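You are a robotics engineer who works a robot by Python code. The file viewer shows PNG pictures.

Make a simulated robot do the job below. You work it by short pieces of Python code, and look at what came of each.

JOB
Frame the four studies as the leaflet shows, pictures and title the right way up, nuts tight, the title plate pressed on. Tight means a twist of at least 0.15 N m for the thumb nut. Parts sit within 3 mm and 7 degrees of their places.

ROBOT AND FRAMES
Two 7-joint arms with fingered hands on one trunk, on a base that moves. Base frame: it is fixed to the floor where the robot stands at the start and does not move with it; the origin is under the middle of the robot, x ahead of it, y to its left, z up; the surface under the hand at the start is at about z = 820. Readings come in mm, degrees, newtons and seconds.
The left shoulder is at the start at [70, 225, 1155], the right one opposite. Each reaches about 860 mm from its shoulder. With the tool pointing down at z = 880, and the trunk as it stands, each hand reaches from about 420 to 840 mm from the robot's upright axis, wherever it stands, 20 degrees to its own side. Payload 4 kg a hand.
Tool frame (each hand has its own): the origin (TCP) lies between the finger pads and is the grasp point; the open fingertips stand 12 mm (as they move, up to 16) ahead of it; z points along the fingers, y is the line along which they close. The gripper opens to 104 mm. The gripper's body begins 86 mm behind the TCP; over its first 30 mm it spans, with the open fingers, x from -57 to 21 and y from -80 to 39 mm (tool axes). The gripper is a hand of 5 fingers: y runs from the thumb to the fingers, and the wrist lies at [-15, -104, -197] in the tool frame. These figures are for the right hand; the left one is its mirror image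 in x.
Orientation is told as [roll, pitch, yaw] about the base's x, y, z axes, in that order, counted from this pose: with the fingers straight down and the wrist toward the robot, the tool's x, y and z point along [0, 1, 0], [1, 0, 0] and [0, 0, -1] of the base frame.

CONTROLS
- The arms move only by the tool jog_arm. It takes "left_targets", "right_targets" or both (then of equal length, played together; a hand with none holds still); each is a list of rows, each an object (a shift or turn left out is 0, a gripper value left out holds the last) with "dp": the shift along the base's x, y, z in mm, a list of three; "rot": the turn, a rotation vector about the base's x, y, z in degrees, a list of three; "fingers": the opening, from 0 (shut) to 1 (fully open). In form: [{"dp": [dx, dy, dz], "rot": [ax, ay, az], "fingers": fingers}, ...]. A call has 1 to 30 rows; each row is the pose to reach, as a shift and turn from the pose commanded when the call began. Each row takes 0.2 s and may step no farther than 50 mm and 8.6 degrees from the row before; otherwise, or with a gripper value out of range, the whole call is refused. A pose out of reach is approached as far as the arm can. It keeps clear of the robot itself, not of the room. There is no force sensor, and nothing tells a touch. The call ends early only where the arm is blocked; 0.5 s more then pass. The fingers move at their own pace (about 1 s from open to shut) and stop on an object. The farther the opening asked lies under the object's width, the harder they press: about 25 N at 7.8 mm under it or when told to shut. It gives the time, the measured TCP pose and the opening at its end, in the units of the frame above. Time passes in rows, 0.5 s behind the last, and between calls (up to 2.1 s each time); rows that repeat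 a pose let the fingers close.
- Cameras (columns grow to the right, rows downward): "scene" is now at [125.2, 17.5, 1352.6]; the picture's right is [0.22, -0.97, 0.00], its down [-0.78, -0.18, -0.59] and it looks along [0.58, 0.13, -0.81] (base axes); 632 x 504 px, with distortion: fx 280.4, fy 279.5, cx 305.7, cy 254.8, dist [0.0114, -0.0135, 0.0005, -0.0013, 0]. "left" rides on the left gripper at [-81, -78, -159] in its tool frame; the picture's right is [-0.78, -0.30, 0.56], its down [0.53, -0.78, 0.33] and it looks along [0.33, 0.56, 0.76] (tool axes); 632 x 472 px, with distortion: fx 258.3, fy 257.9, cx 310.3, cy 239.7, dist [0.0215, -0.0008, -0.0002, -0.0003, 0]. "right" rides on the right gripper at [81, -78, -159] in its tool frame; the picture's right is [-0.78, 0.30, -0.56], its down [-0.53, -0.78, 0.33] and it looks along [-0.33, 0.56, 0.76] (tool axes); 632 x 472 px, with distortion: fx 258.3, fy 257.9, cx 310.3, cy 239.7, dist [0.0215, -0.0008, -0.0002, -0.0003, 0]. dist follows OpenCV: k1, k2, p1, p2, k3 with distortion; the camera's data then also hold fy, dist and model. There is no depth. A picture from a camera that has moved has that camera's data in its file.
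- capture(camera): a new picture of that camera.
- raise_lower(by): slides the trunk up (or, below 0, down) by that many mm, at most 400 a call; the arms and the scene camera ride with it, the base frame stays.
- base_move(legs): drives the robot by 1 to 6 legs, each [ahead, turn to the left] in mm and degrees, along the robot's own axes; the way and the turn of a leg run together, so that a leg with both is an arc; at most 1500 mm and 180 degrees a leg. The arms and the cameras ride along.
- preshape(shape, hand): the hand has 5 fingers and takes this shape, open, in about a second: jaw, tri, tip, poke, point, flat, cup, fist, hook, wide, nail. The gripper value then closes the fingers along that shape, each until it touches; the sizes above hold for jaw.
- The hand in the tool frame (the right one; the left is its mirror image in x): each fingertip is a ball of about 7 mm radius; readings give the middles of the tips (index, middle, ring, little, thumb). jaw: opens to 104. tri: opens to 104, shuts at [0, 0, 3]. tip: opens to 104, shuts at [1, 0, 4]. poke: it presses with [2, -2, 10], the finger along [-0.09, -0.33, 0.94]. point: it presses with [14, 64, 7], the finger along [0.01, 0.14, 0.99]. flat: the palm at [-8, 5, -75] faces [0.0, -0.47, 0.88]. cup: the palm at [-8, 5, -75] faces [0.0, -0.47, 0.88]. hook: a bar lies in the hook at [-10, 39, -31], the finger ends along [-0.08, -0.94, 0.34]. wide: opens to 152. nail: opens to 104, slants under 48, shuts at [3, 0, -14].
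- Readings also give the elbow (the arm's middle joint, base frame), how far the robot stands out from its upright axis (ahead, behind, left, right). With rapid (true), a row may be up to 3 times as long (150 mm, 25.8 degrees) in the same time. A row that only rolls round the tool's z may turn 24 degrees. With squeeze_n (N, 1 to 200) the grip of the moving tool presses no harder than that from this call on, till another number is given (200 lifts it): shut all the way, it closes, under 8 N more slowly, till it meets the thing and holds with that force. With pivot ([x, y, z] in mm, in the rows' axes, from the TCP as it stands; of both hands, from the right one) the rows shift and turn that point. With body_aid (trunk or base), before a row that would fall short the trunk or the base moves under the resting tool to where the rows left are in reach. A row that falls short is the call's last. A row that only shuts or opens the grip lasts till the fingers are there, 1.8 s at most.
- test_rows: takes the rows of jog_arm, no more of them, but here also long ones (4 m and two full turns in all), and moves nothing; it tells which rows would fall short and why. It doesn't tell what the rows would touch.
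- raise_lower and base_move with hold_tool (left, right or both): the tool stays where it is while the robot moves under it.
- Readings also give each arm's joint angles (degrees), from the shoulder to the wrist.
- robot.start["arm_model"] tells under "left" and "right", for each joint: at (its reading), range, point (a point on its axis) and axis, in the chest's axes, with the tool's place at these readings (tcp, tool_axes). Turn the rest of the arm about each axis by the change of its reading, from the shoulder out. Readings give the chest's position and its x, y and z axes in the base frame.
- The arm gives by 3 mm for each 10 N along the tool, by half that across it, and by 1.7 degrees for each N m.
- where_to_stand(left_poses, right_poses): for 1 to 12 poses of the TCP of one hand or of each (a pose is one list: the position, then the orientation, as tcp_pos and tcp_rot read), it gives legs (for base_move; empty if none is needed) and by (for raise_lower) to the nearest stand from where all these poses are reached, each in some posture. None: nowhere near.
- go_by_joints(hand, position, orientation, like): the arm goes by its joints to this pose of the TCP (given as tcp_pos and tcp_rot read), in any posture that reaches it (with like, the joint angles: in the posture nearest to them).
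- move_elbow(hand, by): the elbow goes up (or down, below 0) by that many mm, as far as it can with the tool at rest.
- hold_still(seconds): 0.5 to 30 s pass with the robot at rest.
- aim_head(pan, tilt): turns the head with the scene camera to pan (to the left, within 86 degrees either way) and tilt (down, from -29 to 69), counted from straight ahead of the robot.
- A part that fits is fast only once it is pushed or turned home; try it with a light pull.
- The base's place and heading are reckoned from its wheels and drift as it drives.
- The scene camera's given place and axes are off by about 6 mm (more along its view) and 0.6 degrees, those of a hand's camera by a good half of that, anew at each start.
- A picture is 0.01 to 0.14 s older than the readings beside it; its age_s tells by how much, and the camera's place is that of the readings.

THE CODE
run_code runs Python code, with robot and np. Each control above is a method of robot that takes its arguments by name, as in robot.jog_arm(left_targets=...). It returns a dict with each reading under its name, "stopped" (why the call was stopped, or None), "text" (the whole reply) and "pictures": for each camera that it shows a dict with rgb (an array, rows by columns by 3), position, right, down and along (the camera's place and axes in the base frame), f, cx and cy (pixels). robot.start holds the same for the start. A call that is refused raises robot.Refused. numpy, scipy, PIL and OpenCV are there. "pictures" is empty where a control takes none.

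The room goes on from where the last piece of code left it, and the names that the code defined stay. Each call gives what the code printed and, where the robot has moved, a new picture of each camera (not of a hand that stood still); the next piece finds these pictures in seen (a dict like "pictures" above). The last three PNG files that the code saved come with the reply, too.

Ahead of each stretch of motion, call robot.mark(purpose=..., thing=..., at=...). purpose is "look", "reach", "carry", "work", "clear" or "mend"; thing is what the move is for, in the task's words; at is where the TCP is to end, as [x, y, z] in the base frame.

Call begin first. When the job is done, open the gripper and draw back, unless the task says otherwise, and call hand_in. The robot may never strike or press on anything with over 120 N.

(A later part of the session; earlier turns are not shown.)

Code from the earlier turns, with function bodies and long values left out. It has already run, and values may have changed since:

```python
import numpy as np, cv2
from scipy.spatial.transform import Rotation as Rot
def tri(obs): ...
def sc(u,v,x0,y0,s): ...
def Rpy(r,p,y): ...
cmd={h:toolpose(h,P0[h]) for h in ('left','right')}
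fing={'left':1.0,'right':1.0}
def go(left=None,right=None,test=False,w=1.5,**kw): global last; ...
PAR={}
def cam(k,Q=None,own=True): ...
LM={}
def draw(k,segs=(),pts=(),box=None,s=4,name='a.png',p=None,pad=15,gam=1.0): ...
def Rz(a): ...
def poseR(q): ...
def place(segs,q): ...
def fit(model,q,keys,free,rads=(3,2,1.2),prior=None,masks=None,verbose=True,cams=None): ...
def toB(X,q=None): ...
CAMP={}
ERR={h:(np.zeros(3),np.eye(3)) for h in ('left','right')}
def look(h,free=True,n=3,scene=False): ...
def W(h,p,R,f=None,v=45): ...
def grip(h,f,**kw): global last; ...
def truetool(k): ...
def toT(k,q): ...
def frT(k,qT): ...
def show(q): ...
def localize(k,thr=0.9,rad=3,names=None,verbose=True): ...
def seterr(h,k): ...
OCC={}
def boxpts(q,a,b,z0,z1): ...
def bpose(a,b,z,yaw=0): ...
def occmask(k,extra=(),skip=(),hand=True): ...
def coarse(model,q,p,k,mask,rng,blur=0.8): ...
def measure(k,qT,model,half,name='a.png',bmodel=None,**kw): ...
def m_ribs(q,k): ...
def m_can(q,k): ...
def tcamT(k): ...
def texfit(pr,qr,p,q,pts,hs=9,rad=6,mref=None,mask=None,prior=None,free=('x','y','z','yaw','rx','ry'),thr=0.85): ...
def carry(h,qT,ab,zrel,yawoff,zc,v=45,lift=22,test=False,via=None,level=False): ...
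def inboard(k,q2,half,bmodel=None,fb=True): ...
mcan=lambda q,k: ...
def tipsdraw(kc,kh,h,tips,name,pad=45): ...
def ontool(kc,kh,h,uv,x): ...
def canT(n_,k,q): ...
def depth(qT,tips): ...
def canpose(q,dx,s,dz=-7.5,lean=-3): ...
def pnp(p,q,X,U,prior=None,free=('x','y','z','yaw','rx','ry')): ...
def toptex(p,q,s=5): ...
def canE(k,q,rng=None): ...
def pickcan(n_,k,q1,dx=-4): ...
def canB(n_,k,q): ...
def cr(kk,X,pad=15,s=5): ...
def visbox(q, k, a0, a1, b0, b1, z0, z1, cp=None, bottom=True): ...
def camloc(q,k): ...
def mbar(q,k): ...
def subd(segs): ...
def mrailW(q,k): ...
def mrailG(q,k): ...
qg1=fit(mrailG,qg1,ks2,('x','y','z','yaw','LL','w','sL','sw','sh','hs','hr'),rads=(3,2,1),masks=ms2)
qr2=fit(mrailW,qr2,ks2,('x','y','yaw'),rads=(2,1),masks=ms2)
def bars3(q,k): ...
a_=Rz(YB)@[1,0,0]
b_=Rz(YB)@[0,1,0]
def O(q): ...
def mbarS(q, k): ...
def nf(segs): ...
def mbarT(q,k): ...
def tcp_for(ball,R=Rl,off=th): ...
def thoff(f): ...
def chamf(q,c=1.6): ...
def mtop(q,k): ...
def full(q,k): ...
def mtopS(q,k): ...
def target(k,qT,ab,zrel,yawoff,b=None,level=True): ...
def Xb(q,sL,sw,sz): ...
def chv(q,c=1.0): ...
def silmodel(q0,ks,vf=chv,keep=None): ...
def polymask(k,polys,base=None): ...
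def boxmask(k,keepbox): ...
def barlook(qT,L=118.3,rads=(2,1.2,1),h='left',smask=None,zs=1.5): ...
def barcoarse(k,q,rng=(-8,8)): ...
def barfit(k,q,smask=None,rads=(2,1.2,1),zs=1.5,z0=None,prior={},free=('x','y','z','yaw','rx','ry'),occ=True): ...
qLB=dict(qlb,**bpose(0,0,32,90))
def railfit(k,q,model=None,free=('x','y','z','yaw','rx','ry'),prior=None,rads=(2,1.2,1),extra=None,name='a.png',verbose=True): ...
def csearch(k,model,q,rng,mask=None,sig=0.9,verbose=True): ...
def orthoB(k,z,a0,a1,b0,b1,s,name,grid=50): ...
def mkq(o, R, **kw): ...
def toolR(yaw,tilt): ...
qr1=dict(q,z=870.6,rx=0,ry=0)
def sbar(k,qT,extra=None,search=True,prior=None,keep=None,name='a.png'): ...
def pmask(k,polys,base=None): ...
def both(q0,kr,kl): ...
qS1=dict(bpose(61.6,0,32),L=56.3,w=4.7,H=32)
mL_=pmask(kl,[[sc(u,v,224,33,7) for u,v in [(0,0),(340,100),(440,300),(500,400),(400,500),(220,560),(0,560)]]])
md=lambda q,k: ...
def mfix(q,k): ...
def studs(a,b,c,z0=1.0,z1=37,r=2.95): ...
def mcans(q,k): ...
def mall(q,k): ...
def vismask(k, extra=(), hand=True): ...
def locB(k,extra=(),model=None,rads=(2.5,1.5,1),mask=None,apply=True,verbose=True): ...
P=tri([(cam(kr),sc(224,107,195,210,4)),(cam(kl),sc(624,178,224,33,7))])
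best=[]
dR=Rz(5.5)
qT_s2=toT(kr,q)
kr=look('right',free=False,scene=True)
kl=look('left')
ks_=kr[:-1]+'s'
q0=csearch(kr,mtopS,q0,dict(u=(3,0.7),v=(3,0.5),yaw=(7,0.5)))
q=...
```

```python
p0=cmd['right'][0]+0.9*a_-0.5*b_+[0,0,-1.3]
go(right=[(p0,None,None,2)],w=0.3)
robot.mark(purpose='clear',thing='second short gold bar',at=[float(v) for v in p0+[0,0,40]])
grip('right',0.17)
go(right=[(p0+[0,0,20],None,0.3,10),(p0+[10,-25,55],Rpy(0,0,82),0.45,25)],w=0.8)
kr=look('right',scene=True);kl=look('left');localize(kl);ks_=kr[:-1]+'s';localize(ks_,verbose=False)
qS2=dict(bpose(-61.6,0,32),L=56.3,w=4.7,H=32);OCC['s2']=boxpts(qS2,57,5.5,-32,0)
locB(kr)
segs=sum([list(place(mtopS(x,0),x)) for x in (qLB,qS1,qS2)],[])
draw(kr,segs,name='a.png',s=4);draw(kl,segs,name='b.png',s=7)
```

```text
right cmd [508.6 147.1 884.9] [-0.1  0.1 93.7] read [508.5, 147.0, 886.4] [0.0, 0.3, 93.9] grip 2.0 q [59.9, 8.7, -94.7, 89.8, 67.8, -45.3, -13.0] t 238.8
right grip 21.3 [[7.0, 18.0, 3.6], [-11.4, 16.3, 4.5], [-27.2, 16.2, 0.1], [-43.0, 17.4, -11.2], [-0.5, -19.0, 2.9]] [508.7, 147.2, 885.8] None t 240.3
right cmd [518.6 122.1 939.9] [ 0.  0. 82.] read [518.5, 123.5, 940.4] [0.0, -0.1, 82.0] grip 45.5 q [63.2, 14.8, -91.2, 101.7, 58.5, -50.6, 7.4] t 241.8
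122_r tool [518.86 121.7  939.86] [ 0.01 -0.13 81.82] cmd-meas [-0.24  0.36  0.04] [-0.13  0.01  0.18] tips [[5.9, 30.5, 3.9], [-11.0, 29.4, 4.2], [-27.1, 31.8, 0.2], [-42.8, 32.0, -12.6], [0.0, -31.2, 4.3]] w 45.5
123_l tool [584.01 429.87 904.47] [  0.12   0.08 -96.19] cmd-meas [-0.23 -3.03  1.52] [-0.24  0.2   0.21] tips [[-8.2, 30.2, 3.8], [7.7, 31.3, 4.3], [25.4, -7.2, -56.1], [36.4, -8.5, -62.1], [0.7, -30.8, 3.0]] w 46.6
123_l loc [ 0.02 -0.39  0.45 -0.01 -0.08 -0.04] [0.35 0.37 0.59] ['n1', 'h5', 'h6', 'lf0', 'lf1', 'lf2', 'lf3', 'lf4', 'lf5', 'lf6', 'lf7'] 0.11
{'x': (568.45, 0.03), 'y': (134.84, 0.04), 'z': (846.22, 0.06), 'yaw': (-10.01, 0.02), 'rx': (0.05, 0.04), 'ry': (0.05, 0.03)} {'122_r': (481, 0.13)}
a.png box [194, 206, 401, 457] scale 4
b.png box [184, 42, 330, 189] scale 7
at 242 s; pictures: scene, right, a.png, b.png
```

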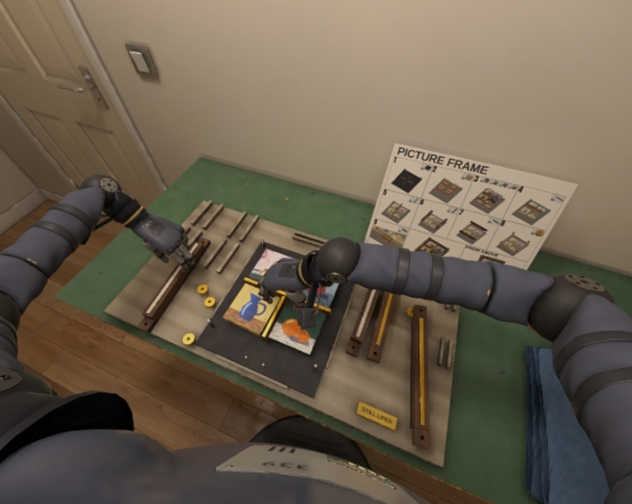

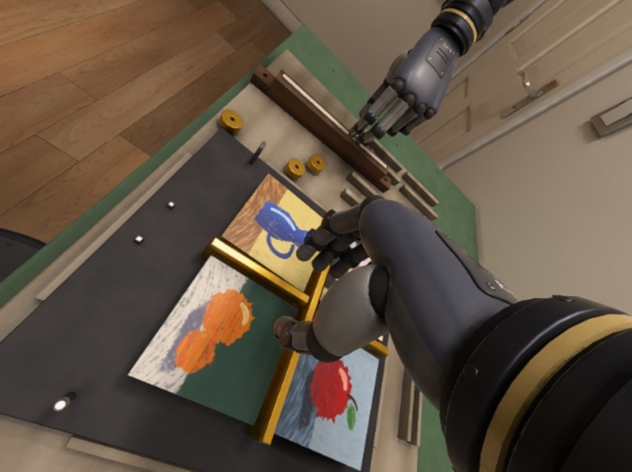

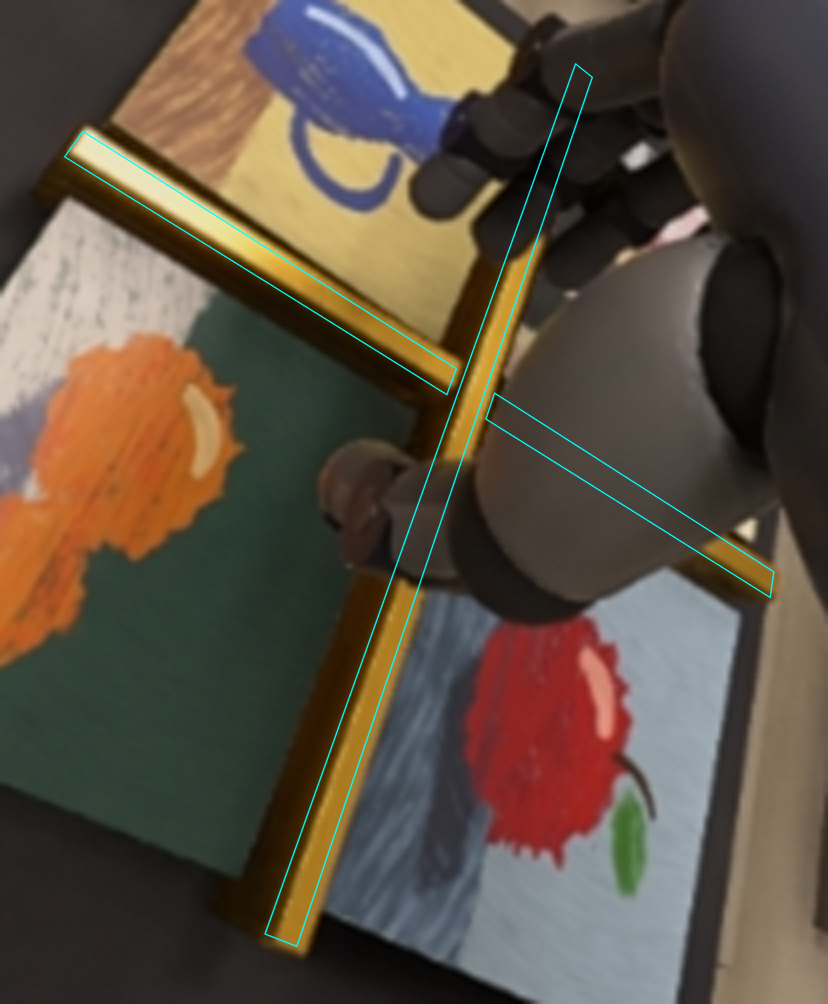

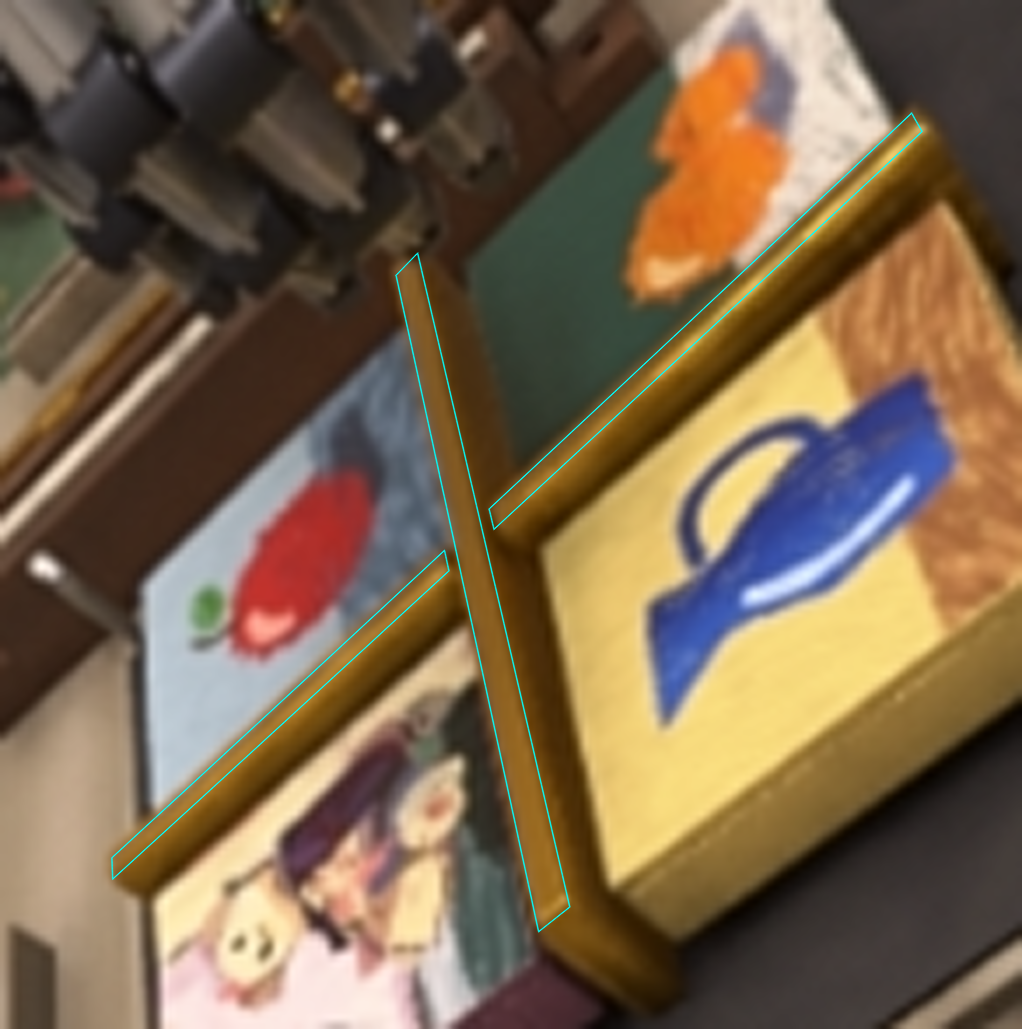

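```python
ERR['right']=(np.array([0.3,1.0,-0.2]),Rot.from_rotvec([-0.1,0.0,0.15],degrees=True).as_matrix())
ERR['left']=(np.array([-0.5,-2.3,0.8]),Rot.from_rotvec([-0.2,0.2,0.25],degrees=True).as_matrix())
qr2=dict(qr2,z=870.7)
pgl=O(qr1)+poseR(qr1)@[21,0,-4.5];pgr=O(qr2)+poseR(qr2)@[21,1.5,-4.5]
robot.mark(purpose='reach',thing='the two white-striped rails',at=[float(v) for v in pgr])
last=robot.preshape(shape='jaw',hand='left');fing['left']=1.0
go(left=[W('left',pgl+[0,0,26],qr1['yaw']-90,0.42,20)],right=[W('right',pgr+[-15,40,55],80,0.36,45),W('right',pgr+[0,0,26],qr2['yaw']+90,0.36,25)])
kr=look('right',scene=True);kl=look('left');localize(kl);localize(kr)
for h,kk,q,nm in(('left',kl,qr1,'a.png'),('right',kr,qr2,'b.png')):
    q=csearch(kk,mrailW,q,dict(u=(3,1),v=(4,0.8),yaw=(2,0.4)));q=railfit(kk,q,free=('x','y','z','yaw'),prior={'z':(870.7,0.3)},name=nm)
    t,R=truetool(kk);print(toB(O(q)),[(poseR(q).T@(t+R@np.array(x)-O(q))).round(1) for x in last[h+'_fingertips']])
    if h=='left': qr1=q
    else: qr2=q
```

```text
left cmd [581.5 426.8 892.9] [ -0.2  -0.2 -95.8] read [583.4, 428.3, 892.7] [-0.1, 0.0, -95.9] grip 40.2 q [26.0, 54.7, -24.8, 67.5, 95.1, -91.2, -102.5] t 245.2
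right cmd [634.4 -69.3 892. ] [-0.   0.1 80.2] read [634.0, -69.2, 892.5] [-0.1, -0.1, 80.3] grip 38.6 q [61.6, 36.6, -87.4, 88.9, 89.5, -43.3, -37.8] t 245.2
124_r tool [632.78 -70.36 891.95] [-0.1  -0.16 80.22] cmd-meas [1.61 1.1  0.05] [-0.24  0.12  0.01] tips [[5.5, 25.8, 3.6], [-10.5, 24.9, 3.8], [-26.5, 27.5, -0.5], [-43.1, 28.6, -12.7], [0.2, -26.9, 3.2]] w 38.6
125_l tool [582.25 429.57 892.87] [ -0.21  -0.12 -95.91] cmd-meas [-0.79 -2.75  0.03] [-0.1  -0.02  0.07] tips [[-5.6, 25.3, 4.0], [12.0, 27.8, 2.8], [26.6, 29.2, 0.8], [42.7, 31.9, -11.5], [-0.7, -23.3, 1.7]] w 40.2
125_l loc [ 0.3  -0.02 -0.22  0.06 -0.01  0.01] [0.35 0.43 0.64] ['n1', 'lf0', 'lf1', 'lf2', 'lf3', 'lf4', 'lf5', 'lf6', 'lf9'] 0.08
124_r loc [ 1.19  0.4   1.05  0.01 -0.05  0.01] [0.68 0.35 0.68] ['h4', 'w4'] 0.12
coarse {'u': np.float64(2.0), 'v': np.float64(3.2), 'yaw': np.float64(0.4)}
{'x': (562.29, 0.1), 'y': (433.52, 0.08), 'z': (869.16, 0.2), 'yaw': (-5.83, 0.02)} {'125_l': (499, 0.21)}
a.png box [218, 147, 588, 384] scale 2
[-59.0405576  293.07296923  21.86219484] [array([ 14.9, -27. ,  19.5]), array([ 32.5, -29.5,  20.6]), array([ 47.1, -30.9,  22.5]), array([ 63.3, -33.7,  34.8]), array([19.9, 21.6, 21.7])]
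coarse {'u': np.float64(0.0), 'v': np.float64(-0.0), 'yaw': np.float64(-2.0)}
{'x': (613.3, 0.05), 'y': (-68.65, 0.06), 'z': (870.94, 0.11), 'yaw': (-12.06, 0.03)} {'124_r': (349, 0.24)}
b.png box [31, 145, 393, 391] scale 3
[  77.96965453 -192.72638705   23.6435412 ] [array([14.1, 28.7, 18.6]), array([30.1, 28.4, 18.5]), array([46. , 31.6, 22.8]), array([62.5, 33.4, 35.1]), array([ 21.5, -23.8,  18.9])]
at 245 s; pictures: scene, right, left, a.png, b.png
```

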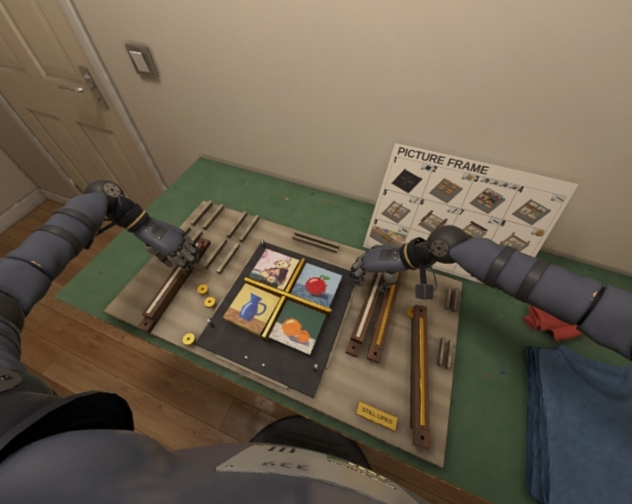

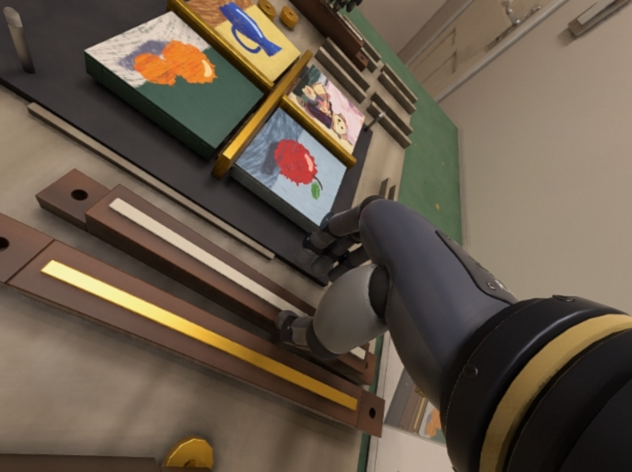

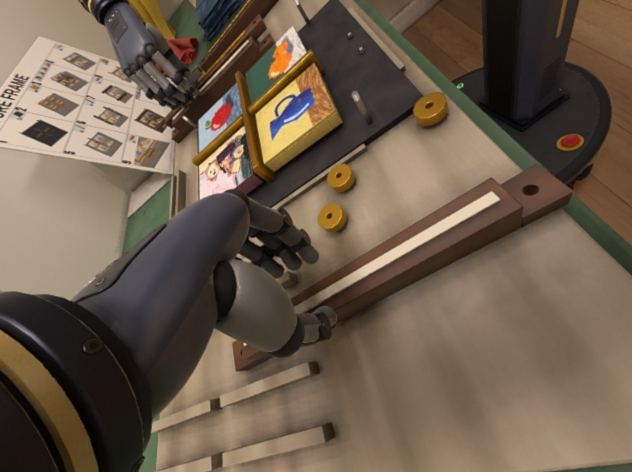

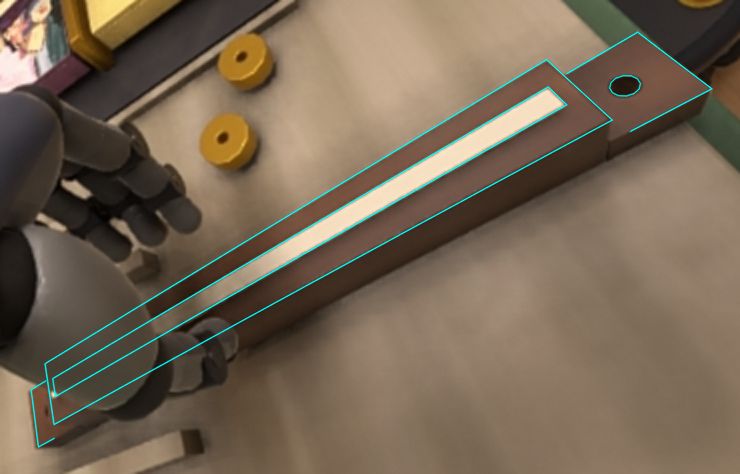

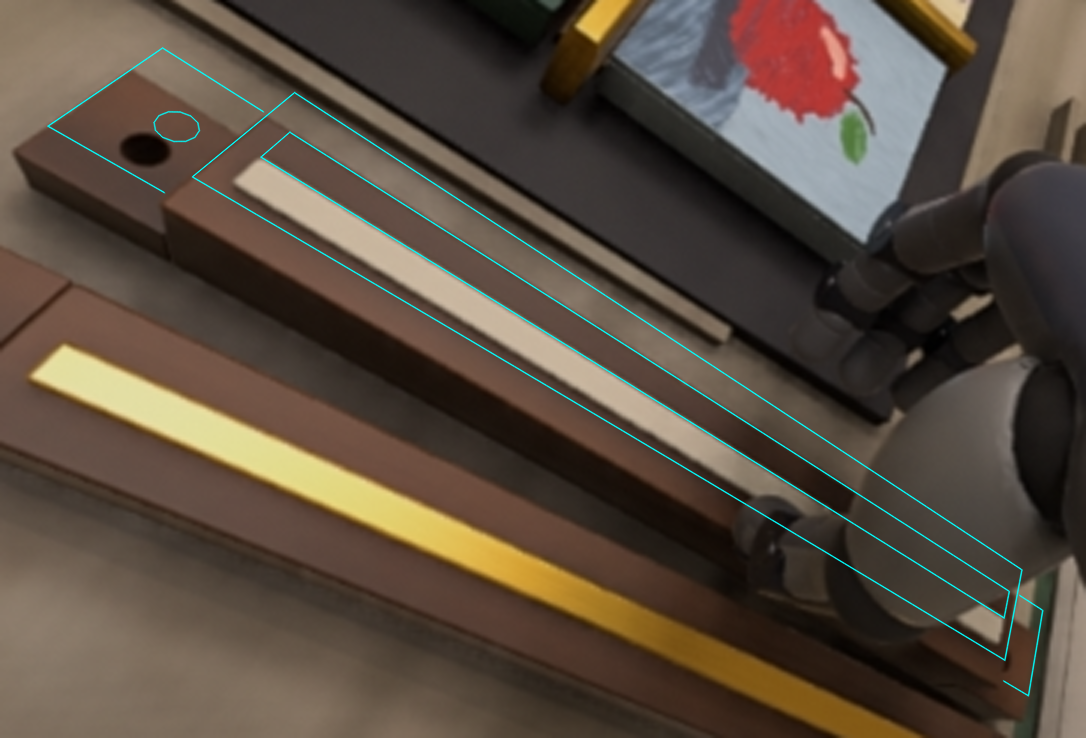

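```python
for n_ in ['h3','w3','h5','w5']: LM[n_]['gone']=True
locB(kr)
q=csearch(kr,mrailW,dict(qr2,yaw=-10,z=870.7),dict(u=(3,1),v=(9,0.75),yaw=(3,0.4)));qr2=railfit(kr,q,free=('x','y','z','yaw'),prior={'z':(870.7,0.5)},name='a.png')
q=csearch(kr,mrailG,qg1,dict(u=(3,1),v=(5,0.75),yaw=(2,0.4)));g=railfit(kr,q,model=mrailG,free=('x','y','z','yaw'),prior={'z':(871.0,0.5)},name='b.png')
print(toB(O(qr2)),toB(O(g)))
t,R=truetool(kr)
for qq in(qr2,g): print([(poseR(qq).T@(t+R@np.array(x)-O(qq))).round(1) for x in last['right_fingertips']])
```

```text
{'x': (571.17, 0.07), 'y': (132.72, 0.09), 'z': (850.27, 0.09), 'yaw': (-9.43, 0.04), 'rx': (-0.07, 0.03), 'ry': (0.89, 0.06)} {'124_r': (484, 0.15)}
coarse {'u': np.float64(-2.0), 'v': np.float64(-8.25), 'yaw': np.float64(-2.6)}
{'x': (608.43, 0.06), 'y': (-74.04, 0.08), 'z': (866.1, 0.17), 'yaw': (-12.31, 0.02)} {'124_r': (524, 0.16)}
a.png box [19, 152, 388, 397] scale 2
coarse {'u': np.float64(-3.0), 'v': np.float64(1.0), 'yaw': np.float64(-0.4)}
{'x': (604.02, 0.25), 'y': (-117.65, 0.03), 'z': (867.93, 0.19), 'yaw': (-10.42, 0.01)} {'124_r': (572, 0.17)}
b.png box [0, 195, 399, 451] scale 2
[  74.11192087 -198.88031468   18.79813492] [  77.29760199 -242.5971681    20.63364427]
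[array([13.9, 35.6, 21.7]), array([29.9, 35.2, 21.8]), array([45.7, 38.4, 26.4]), array([62.1, 40. , 38.9]), array([ 21. , -16.9,  22. ])]
[array([11.5, 78.8, 19.9]), array([27.5, 77.9, 20. ]), array([43.4, 80.5, 24.6]), array([59.8, 81.6, 37.1]), array([16.9, 26.1, 20.1])]
at 245 s; pictures: a.png, b.png
```

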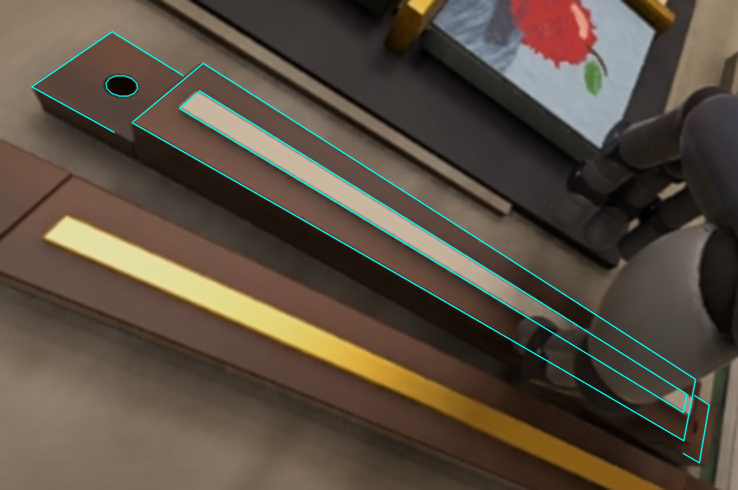

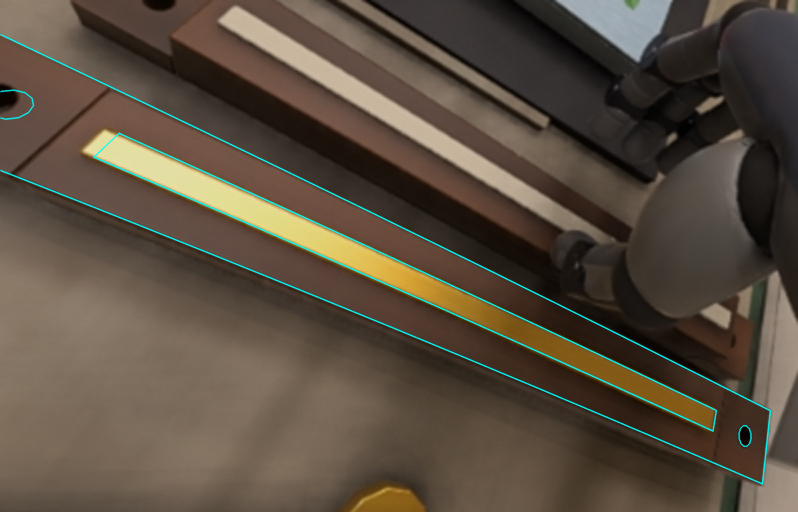

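```python
localize(kr)
q=csearch(kr,mrailW,dict(qr2,z=870.7),dict(u=(4,1),v=(5,0.75),yaw=(1.5,0.3)));qr2=railfit(kr,q,free=('x','y','z','yaw'),prior={'z':(870.7,0.5)},name='a.png')
q=csearch(kr,mrailG,qg1,dict(u=(4,1),v=(5,0.75),yaw=(2,0.4)));g=railfit(kr,q,model=mrailG,free=('x','y','z','yaw'),prior={'z':(871.0,0.5)},name='b.png')
print(toB(O(qr2)),toB(O(g)))
t,R=truetool(kr)
for qq in(qr2,g): print([(poseR(qq).T@(t+R@np.array(x)-O(qq))).round(1) for x in last['right_fingertips']])
ks_='124_s';localize(ks_)
q=csearch(ks_,mrailW,dict(qr2,z=870.7),dict(u=(4,1),v=(5,0.75),yaw=(1.5,0.3)),mask=boxmask(ks_,(330,285,400,370)));print(toB(O(q)),q['yaw'])
draw(ks_,nf(place(mrailW(qr2,ks_),qr2)+place(mrailG(g,0),g)),name='c.png',s=7)
```

```text
no landmarks
coarse {'u': np.float64(1.0), 'v': np.float64(-2.0), 'yaw': np.float64(0.0)}
{'x': (608.43, 0.06), 'y': (-74.04, 0.08), 'z': (866.1, 0.17), 'yaw': (-12.31, 0.02)} {'124_r': (524, 0.16)}
a.png box [19, 152, 388, 397] scale 2
coarse {'u': np.float64(-3.0), 'v': np.float64(1.0), 'yaw': np.float64(-0.4)}
{'x': (604.02, 0.25), 'y': (-117.65, 0.03), 'z': (867.93, 0.19), 'yaw': (-10.42, 0.01)} {'124_r': (572, 0.17)}
b.png box [0, 195, 399, 451] scale 2
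[  74.11059639 -198.87924896   18.79541599] [  77.29760199 -242.5971681    20.63364427]
[array([13.9, 35.6, 21.7]), array([29.9, 35.2, 21.8]), array([45.7, 38.4, 26.4]), array([62.1, 40. , 38.9]), array([ 21. , -16.9,  22. ])]
[array([11.5, 78.8, 19.9]), array([27.5, 77.9, 20. ]), array([43.4, 80.5, 24.6]), array([59.8, 81.6, 37.1]), array([16.9, 26.1, 20.1])]
124_s loc [-0.33  0.11  0.01 -0.01  0.02 -0.01] [0.54 0.61 0.5 ] ['n1', 'n2', 'n3', 'sp1', 'h6', 'w6', 'ttl', 'lf0', 'lf1', 'lf2', 'lf5', 'lf8', 'lf9'] 0.05
coarse {'u': np.float64(-4.0), 'v': np.float64(-2.75), 'yaw': np.float64(-0.3)}
[  69.98743454 -201.44089616   23.4       ] -12.606573233861532
c.png box [328, 241, 419, 376] scale 8
at 245 s; pictures: a.png, b.png, c.png
```

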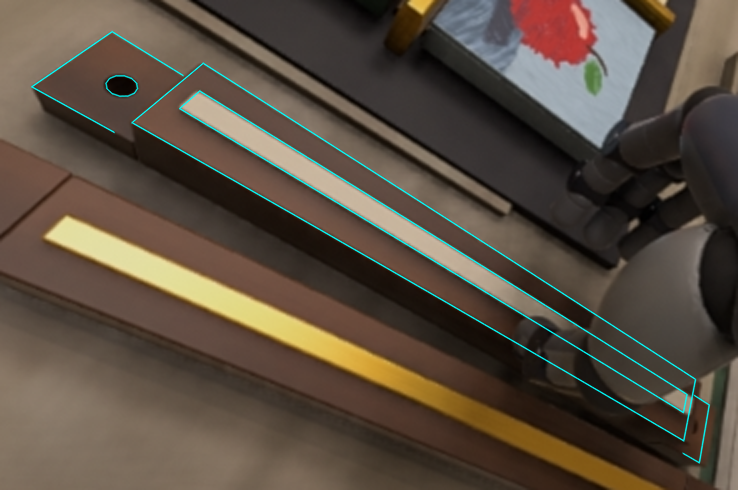

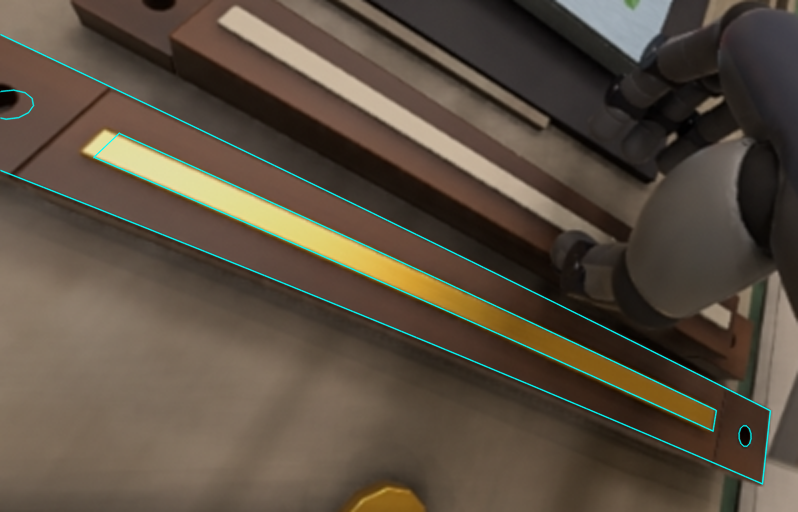

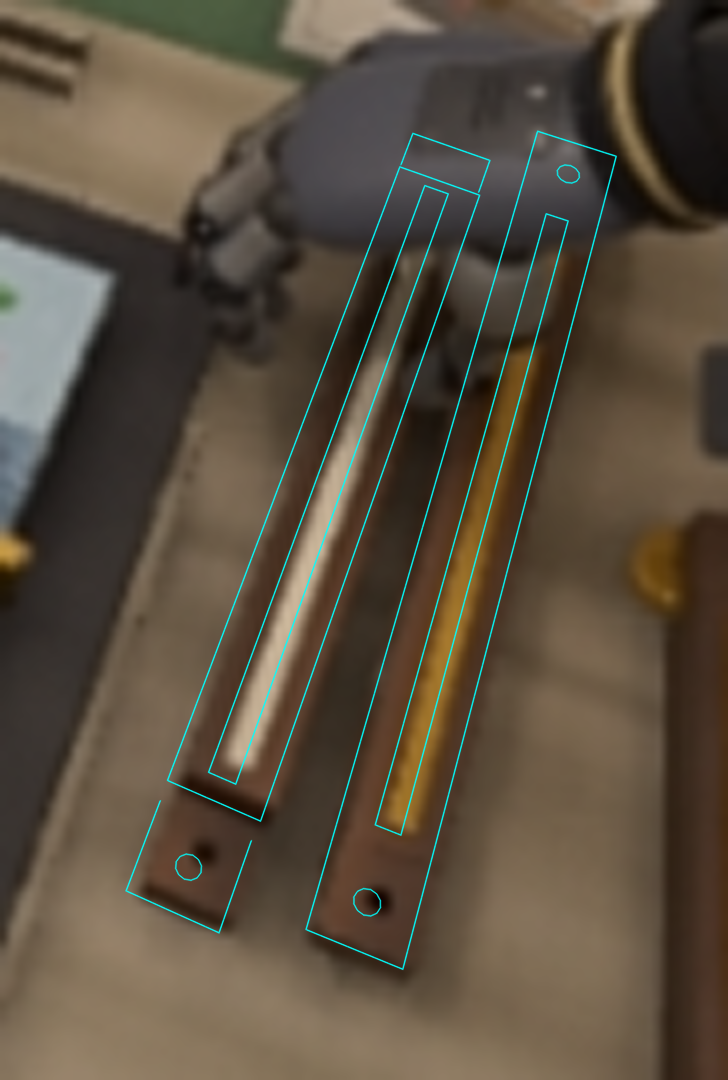

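```python
def reset(k):
    for n in [f'{k}{b}{i}' for b in 'tr' for i in range(3)]: PAR[n]=0.0
    CAMP.pop(k,None)
reset(kr);localize(kr)
msk={ks_:boxmask(ks_,(330,292,400,370))}
q=csearch(kr,mrailW,dict(qr2,z=870.7),dict(u=(6,1),v=(5,0.75),yaw=(1.5,0.3)));qr2=railfit(kr,q,free=('x','y','z','yaw'),prior={'z':(870.7,0.5)},name='a.png',extra=msk)
q=csearch(kr,mrailG,qg1,dict(u=(5,0.7),v=(4,0.75),yaw=(1,0.3)));g=railfit(kr,q,model=mrailG,free=('x','y','z','yaw'),prior={'z':(871.0,0.5)},name='b.png',extra=msk)
print(toB(O(qr2)),toB(O(g)))
t,R=truetool(kr)
for qq in(qr2,g): print([(poseR(qq).T@(t+R@np.array(x)-O(qq))).round(1) for x in last['right_fingertips']])
draw(ks_,nf(place(mrailW(qr2,ks_),qr2)+place(mrailG(g,0),g)),name='c.png',s=7)
```

```text
124_r loc [ 1.19  0.4   1.05  0.01 -0.05  0.01] [0.68 0.35 0.68] ['h4', 'w4'] 0.12
coarse {'u': np.float64(4.0), 'v': np.float64(-2.0), 'yaw': np.float64(0.0)}
{'x': (611.56, 0.04), 'y': (-76.35, 0.05), 'z': (870.58, 0.09), 'yaw': (-12.1, 0.02)} {'124_r': (546, 0.29), '124_s': (86, 0.25)}
a.png box [19, 152, 391, 400] scale 2
coarse {'u': np.float64(0.6), 'v': np.float64(0.5), 'yaw': np.float64(-0.1)}
{'x': (604.71, 0.06), 'y': (-118.9, 0.02), 'z': (870.68, 0.08), 'yaw': (-10.15, 0.01)} {'124_r': (618, 0.34), '124_s': (95, 0.4)}
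b.png box [0, 192, 399, 452] scale 2
[  77.59124913 -200.6127162    23.28473533] [  78.20078638 -243.70552988   23.37983961]
[array([14.2, 36.6, 19. ]), array([30.2, 36.3, 18.8]), array([46. , 39.6, 23.2]), array([62.6, 41.3, 35.4]), array([ 21.6, -15.9,  19.2])]
[array([14.6, 79.2, 18.9]), array([30.6, 78.4, 18.7]), array([46.6, 81.1, 23.1]), array([63.2, 82.3, 35.3]), array([20.3, 26.5, 19.1])]
c.png box [329, 240, 420, 376] scale 8
at 245 s; pictures: a.png, b.png, c.png
```

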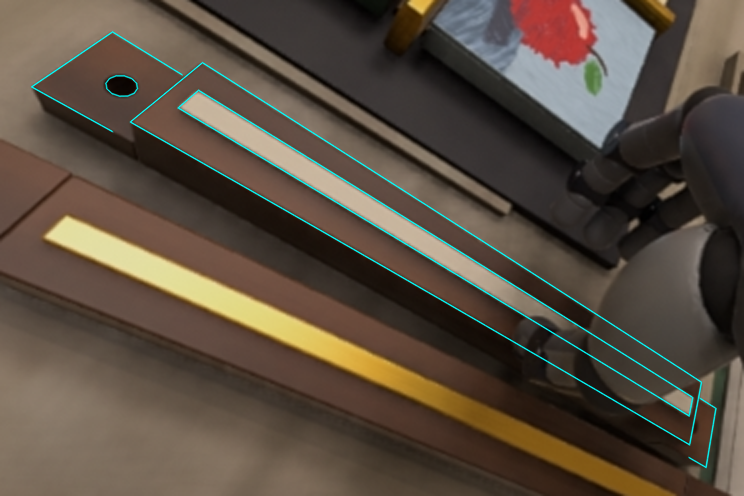

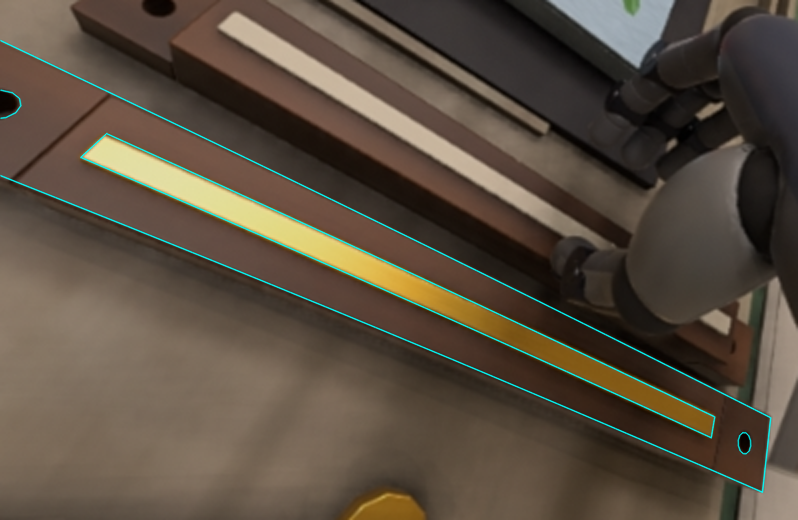

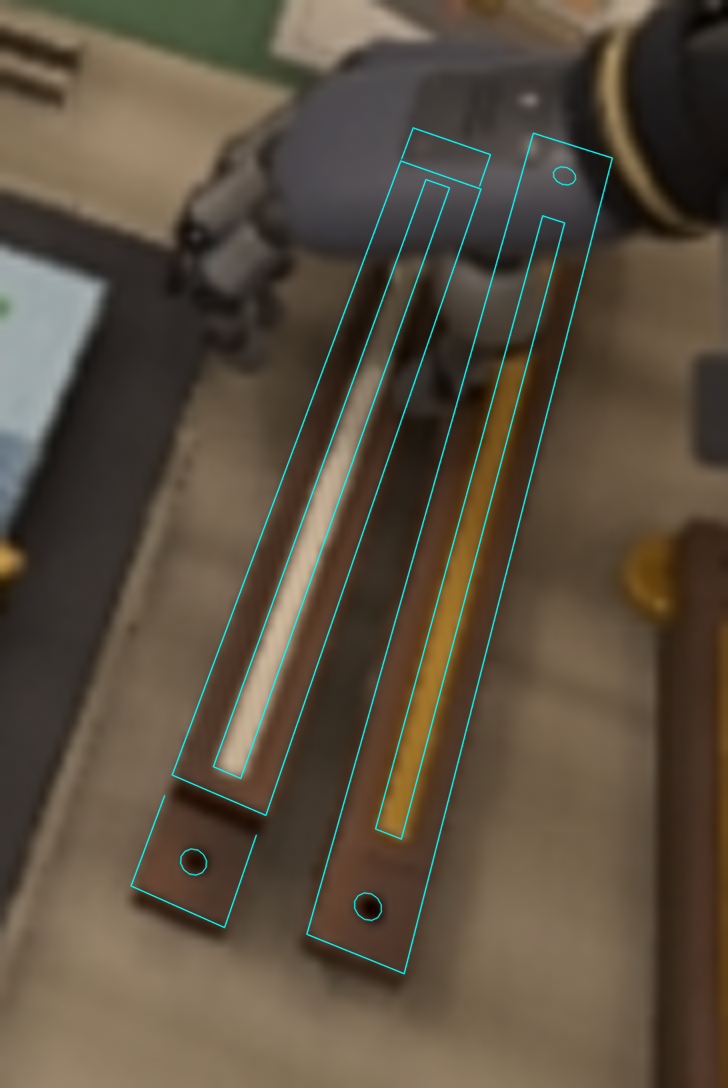

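```python
qg1=g;seterr('right',kr);seterr('left',kl);print(ERR['right'][0],ERR['left'][0])
Rq=poseR(qr2);yr=qr2['yaw']+90
def thumb_at(v,z,u=-41): return O(qr2)+Rq@[u,v+26.7,z+3.2]
Rr=[W('right',thumb_at(-20,16),yr,None,20),W('right',thumb_at(-20,3.2),yr,None,5),W('right',thumb_at(-15,2.0),yr,None,2.5),W('right',thumb_at(-18.5,0),yr,None,2.5),W('right',thumb_at(-18.5,-7.7),yr,None,4)]
q1=dict(qr1,z=870.0);pgl=O(q1)+poseR(q1)@[21,1.0,-4.5]
go(left=[W('left',pgl+[0,0,12],q1['yaw']-90,None,5),W('left',pgl,q1['yaw']-90,None,10)],right=Rr,w=0.3)
kr=look('right',free=False);localize(kr);kl=look('left',free=False);localize(kl)
for h,kk,q,nm in(('left',kl,qr1,'a.png'),('right',kr,qr2,'b.png')):
    q=csearch(kk,mrailW,q,dict(u=(3,1),v=(7,0.8),yaw=(2.5,0.4)));q=railfit(kk,q,free=('x','y','z','yaw'),prior={'z':(870.7,0.3)},name=nm)
    t,R=truetool(kk);print(toB(O(q)),[(poseR(q).T@(t+R@np.array(x)-O(q))).round(1) for x in last[h+'_fingertips']])
    if h=='left': qr1=q
    else: qr2=q
```

```text
[ 0.28723786  0.64914496 -1.0968381 ] [-1.13079741 -2.9037585   0.33265749]
left cmd [582.1 429.5 865.8] [  0.   -0.2 -95.8] read [581.7, 431.4, 866.0] [-0.1, 0.0, -95.9] grip 42.8 q [26.3, 52.2, -25.8, 62.6, 93.5, -89.9, -106.4] t 248.0
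right cmd [573.5 -59.1 865. ] [ 0.1  0.3 77.9] read [574.4, -59.3, 865.2] [0.2, 0.0, 78.2] grip 38.0 q [57.8, 39.4, -91.8, 98.9, 75.0, -37.4, -22.4] t 248.0
126_r tool [574.17 -59.38 864.51] [ 0.26  0.01 78.12] cmd-meas [-0.69  0.29  0.48] [-0.29 -0.08 -0.22] tips [[5.5, 25.8, 3.6], [-10.5, 24.9, 3.8], [-26.5, 27.5, -0.5], [-43.1, 28.6, -12.7], [0.2, -26.9, 3.2]] w 38.0
126_r loc [-0.12 -0.68 -0.39 -0.01  0.   -0.02] [0.23 0.25 0.73] ['h6', 'w6'] 0.27
127_l tool [583.11 432.01 865.73] [ -0.22  -0.17 -95.86] cmd-meas [-0.96 -2.54  0.11] [-0.01 -0.24  0.09] tips [[-6.0, 28.2, 3.9], [11.0, 28.0, 4.2], [26.6, 29.2, 0.8], [42.7, 31.9, -11.5], [-0.7, -28.7, 3.2]] w 42.8
127_l loc [-0.08 -0.06 -0.16  0.08 -0.03 -0.07] [0.32 0.46 0.6 ] ['n1', 'lf0', 'lf1', 'lf2', 'lf3', 'lf4', 'lf5', 'lf6', 'lf7', 'lf9'] 0.11
coarse {'u': np.float64(0.0), 'v': np.float64(-0.6), 'yaw': np.float64(-0.1)}
{'x': (562.02, 0.08), 'y': (433.01, 0.07), 'z': (868.75, 0.14), 'yaw': (-5.88, 0.02)} {'127_l': (555, 0.2)}
a.png box [196, 118, 596, 382] scale 2
[-59.21441805 292.53255227  21.45491958] [array([ 14.9, -27. ,  -7.1]), array([ 31.9, -26.8,  -7.5]), array([ 47.6, -28. ,  -4.1]), array([ 63.7, -30.7,   8.1]), array([20.3, 29.9, -6.5])]
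coarse {'u': np.float64(0.0), 'v': np.float64(4.2), 'yaw': np.float64(-0.5)}
{'x': (612.02, 0.05), 'y': (-71.96, 0.11), 'z': (869.57, 0.22), 'yaw': (-12.66, 0.02)} {'126_r': (308, 0.2)}
b.png box [129, 185, 454, 413] scale 3
[  77.28703466 -196.20516701   22.266829  ] [array([-45.5,  28.9,  -9.1]), array([-29.5,  28.3,  -9.3]), array([-13.5,  31.1,  -5.1]), array([ 3.1, 32.4,  7. ]), array([-39.5, -23.7,  -8.7])]
at 248 s; pictures: scene, right, left, a.png, b.png
```

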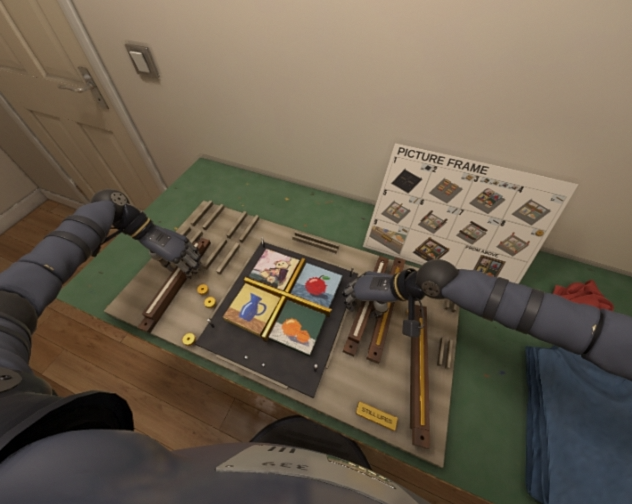

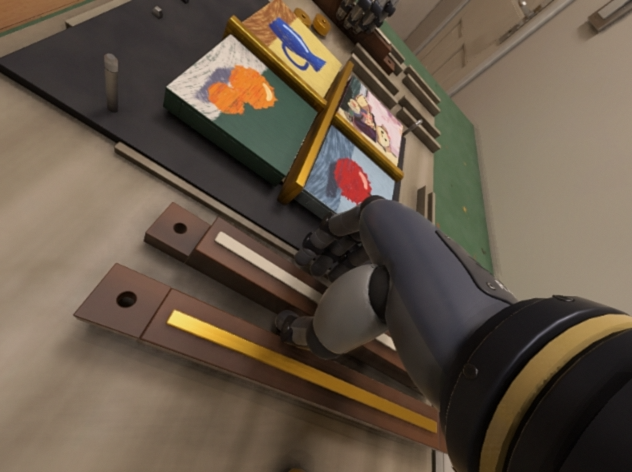

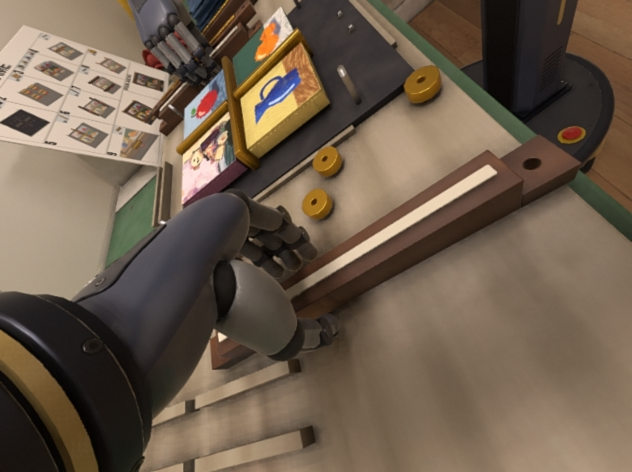

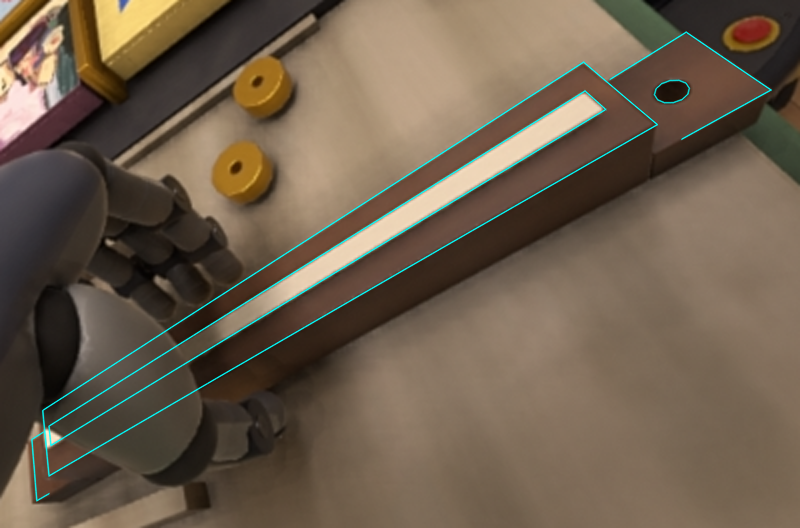

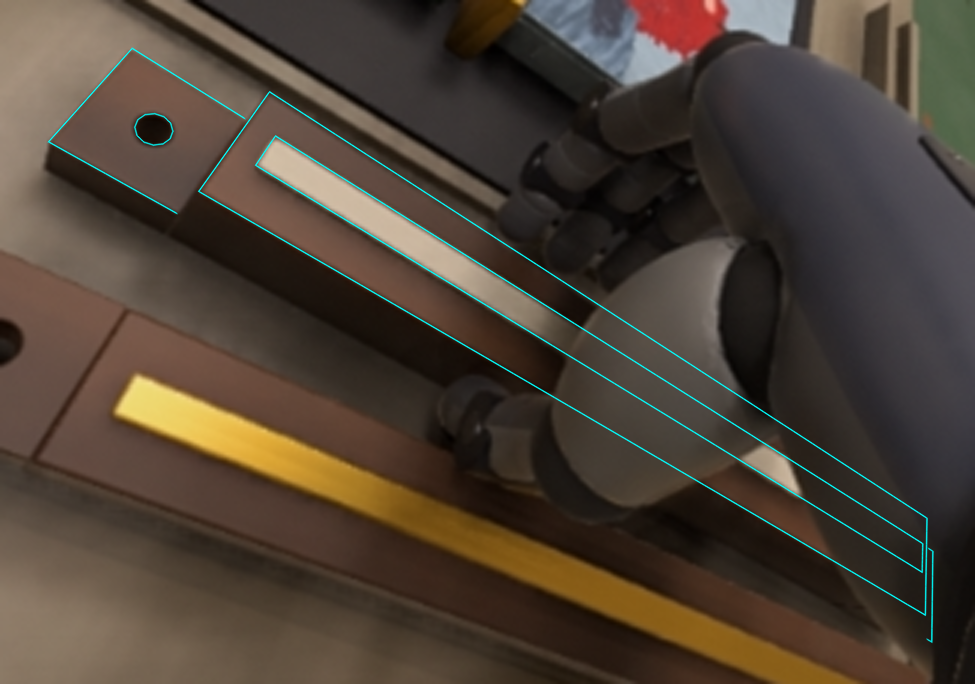

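```python
r=robot.jog_arm(left_targets=[{'fingers':0.0}],right_targets=[{'fingers':0.0}]);last=r;fing.update(left=0.0,right=0.0)
print(r['left_grip_width'],r['right_grip_width'])
kr=look('right',free=False);localize(kr);kl=look('left',free=False);localize(kl)
QT={}
for h,kk,q,nm in(('left',kl,qr1,'a.png'),('right',kr,qr2,'b.png')):
    q=csearch(kk,mrailW,q,dict(u=(3,1),v=(6,0.8),yaw=(5,0.4)));q=railfit(kk,q,free=('x','y','z','yaw','rx'),prior={'z':(870.2,0.3),'rx':(0,1)},name=nm)
    QT[h]=toT(kk,q);print({a:round(float(QT[h][a]),2) for a in ('x','y','z','yaw','rx','ry')})
```

```text
20.6 16.5
128_r tool [574.65 -58.01 864.92] [ 0.18  0.31 78.08] cmd-meas [-1.18 -1.08  0.07] [ 0.02 -0.07 -0.18] tips [[5.5, 12.9, 4.2], [-10.6, 13.2, 3.3], [-27.4, 12.5, 1.5], [-41.9, 8.6, -12.3], [1.1, -24.3, 3.0]] w 16.5
128_r loc [-1.   -1.51 -0.55 -0.03  0.02 -0.02] [0.23 0.25 0.75] ['h6', 'w6'] 0.35
129_l tool [583.06 432.14 865.95] [ -0.22  -0.19 -95.94] cmd-meas [-0.91 -2.67 -0.12] [ 0.01 -0.25  0.17] tips [[-5.2, 17.7, 4.1], [10.5, 18.2, 3.8], [26.6, 16.6, -0.4], [42.2, 13.6, -12.6], [-1.0, -18.0, 3.8]] w 20.6
129_l loc [ 0.01 -0.04 -0.26  0.09 -0.03 -0.07] [0.32 0.46 0.6 ] ['n1', 'lf0', 'lf1', 'lf2', 'lf3', 'lf4', 'lf5', 'lf6', 'lf7', 'lf9'] 0.12
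coarse {'u': np.float64(0.0), 'v': np.float64(-2.0), 'yaw': np.float64(3.8)}
{'x': (561.7, 0.06), 'y': (431.34, 0.06), 'z': (869.08, 0.1), 'yaw': (-2.16, 0.02), 'rx': (1.36, 0.11)} {'129_l': (549, 0.1)}
a.png box [196, 109, 579, 392] scale 2
{'x': 3.16, 'y': -21.15, 'z': 3.42, 'yaw': 93.85, 'rx': 1.45, 'ry': -0.21}
coarse {'u': np.float64(0.0), 'v': np.float64(-2.8), 'yaw': np.float64(-3.0)}
{'x': (610.92, 0.05), 'y': (-73.81, 0.11), 'z': (868.84, 0.21), 'yaw': (-15.6, 0.02), 'rx': (-0.4, 0.16)} {'128_r': (342, 0.14)}
b.png box [133, 181, 453, 424] scale 3
{'x': -6.16, 'y': -39.42, 'z': 4.65, 'yaw': -93.66, 'rx': -0.04, 'ry': -0.18}
at 250 s; pictures: scene, right, left, a.png, b.png
```

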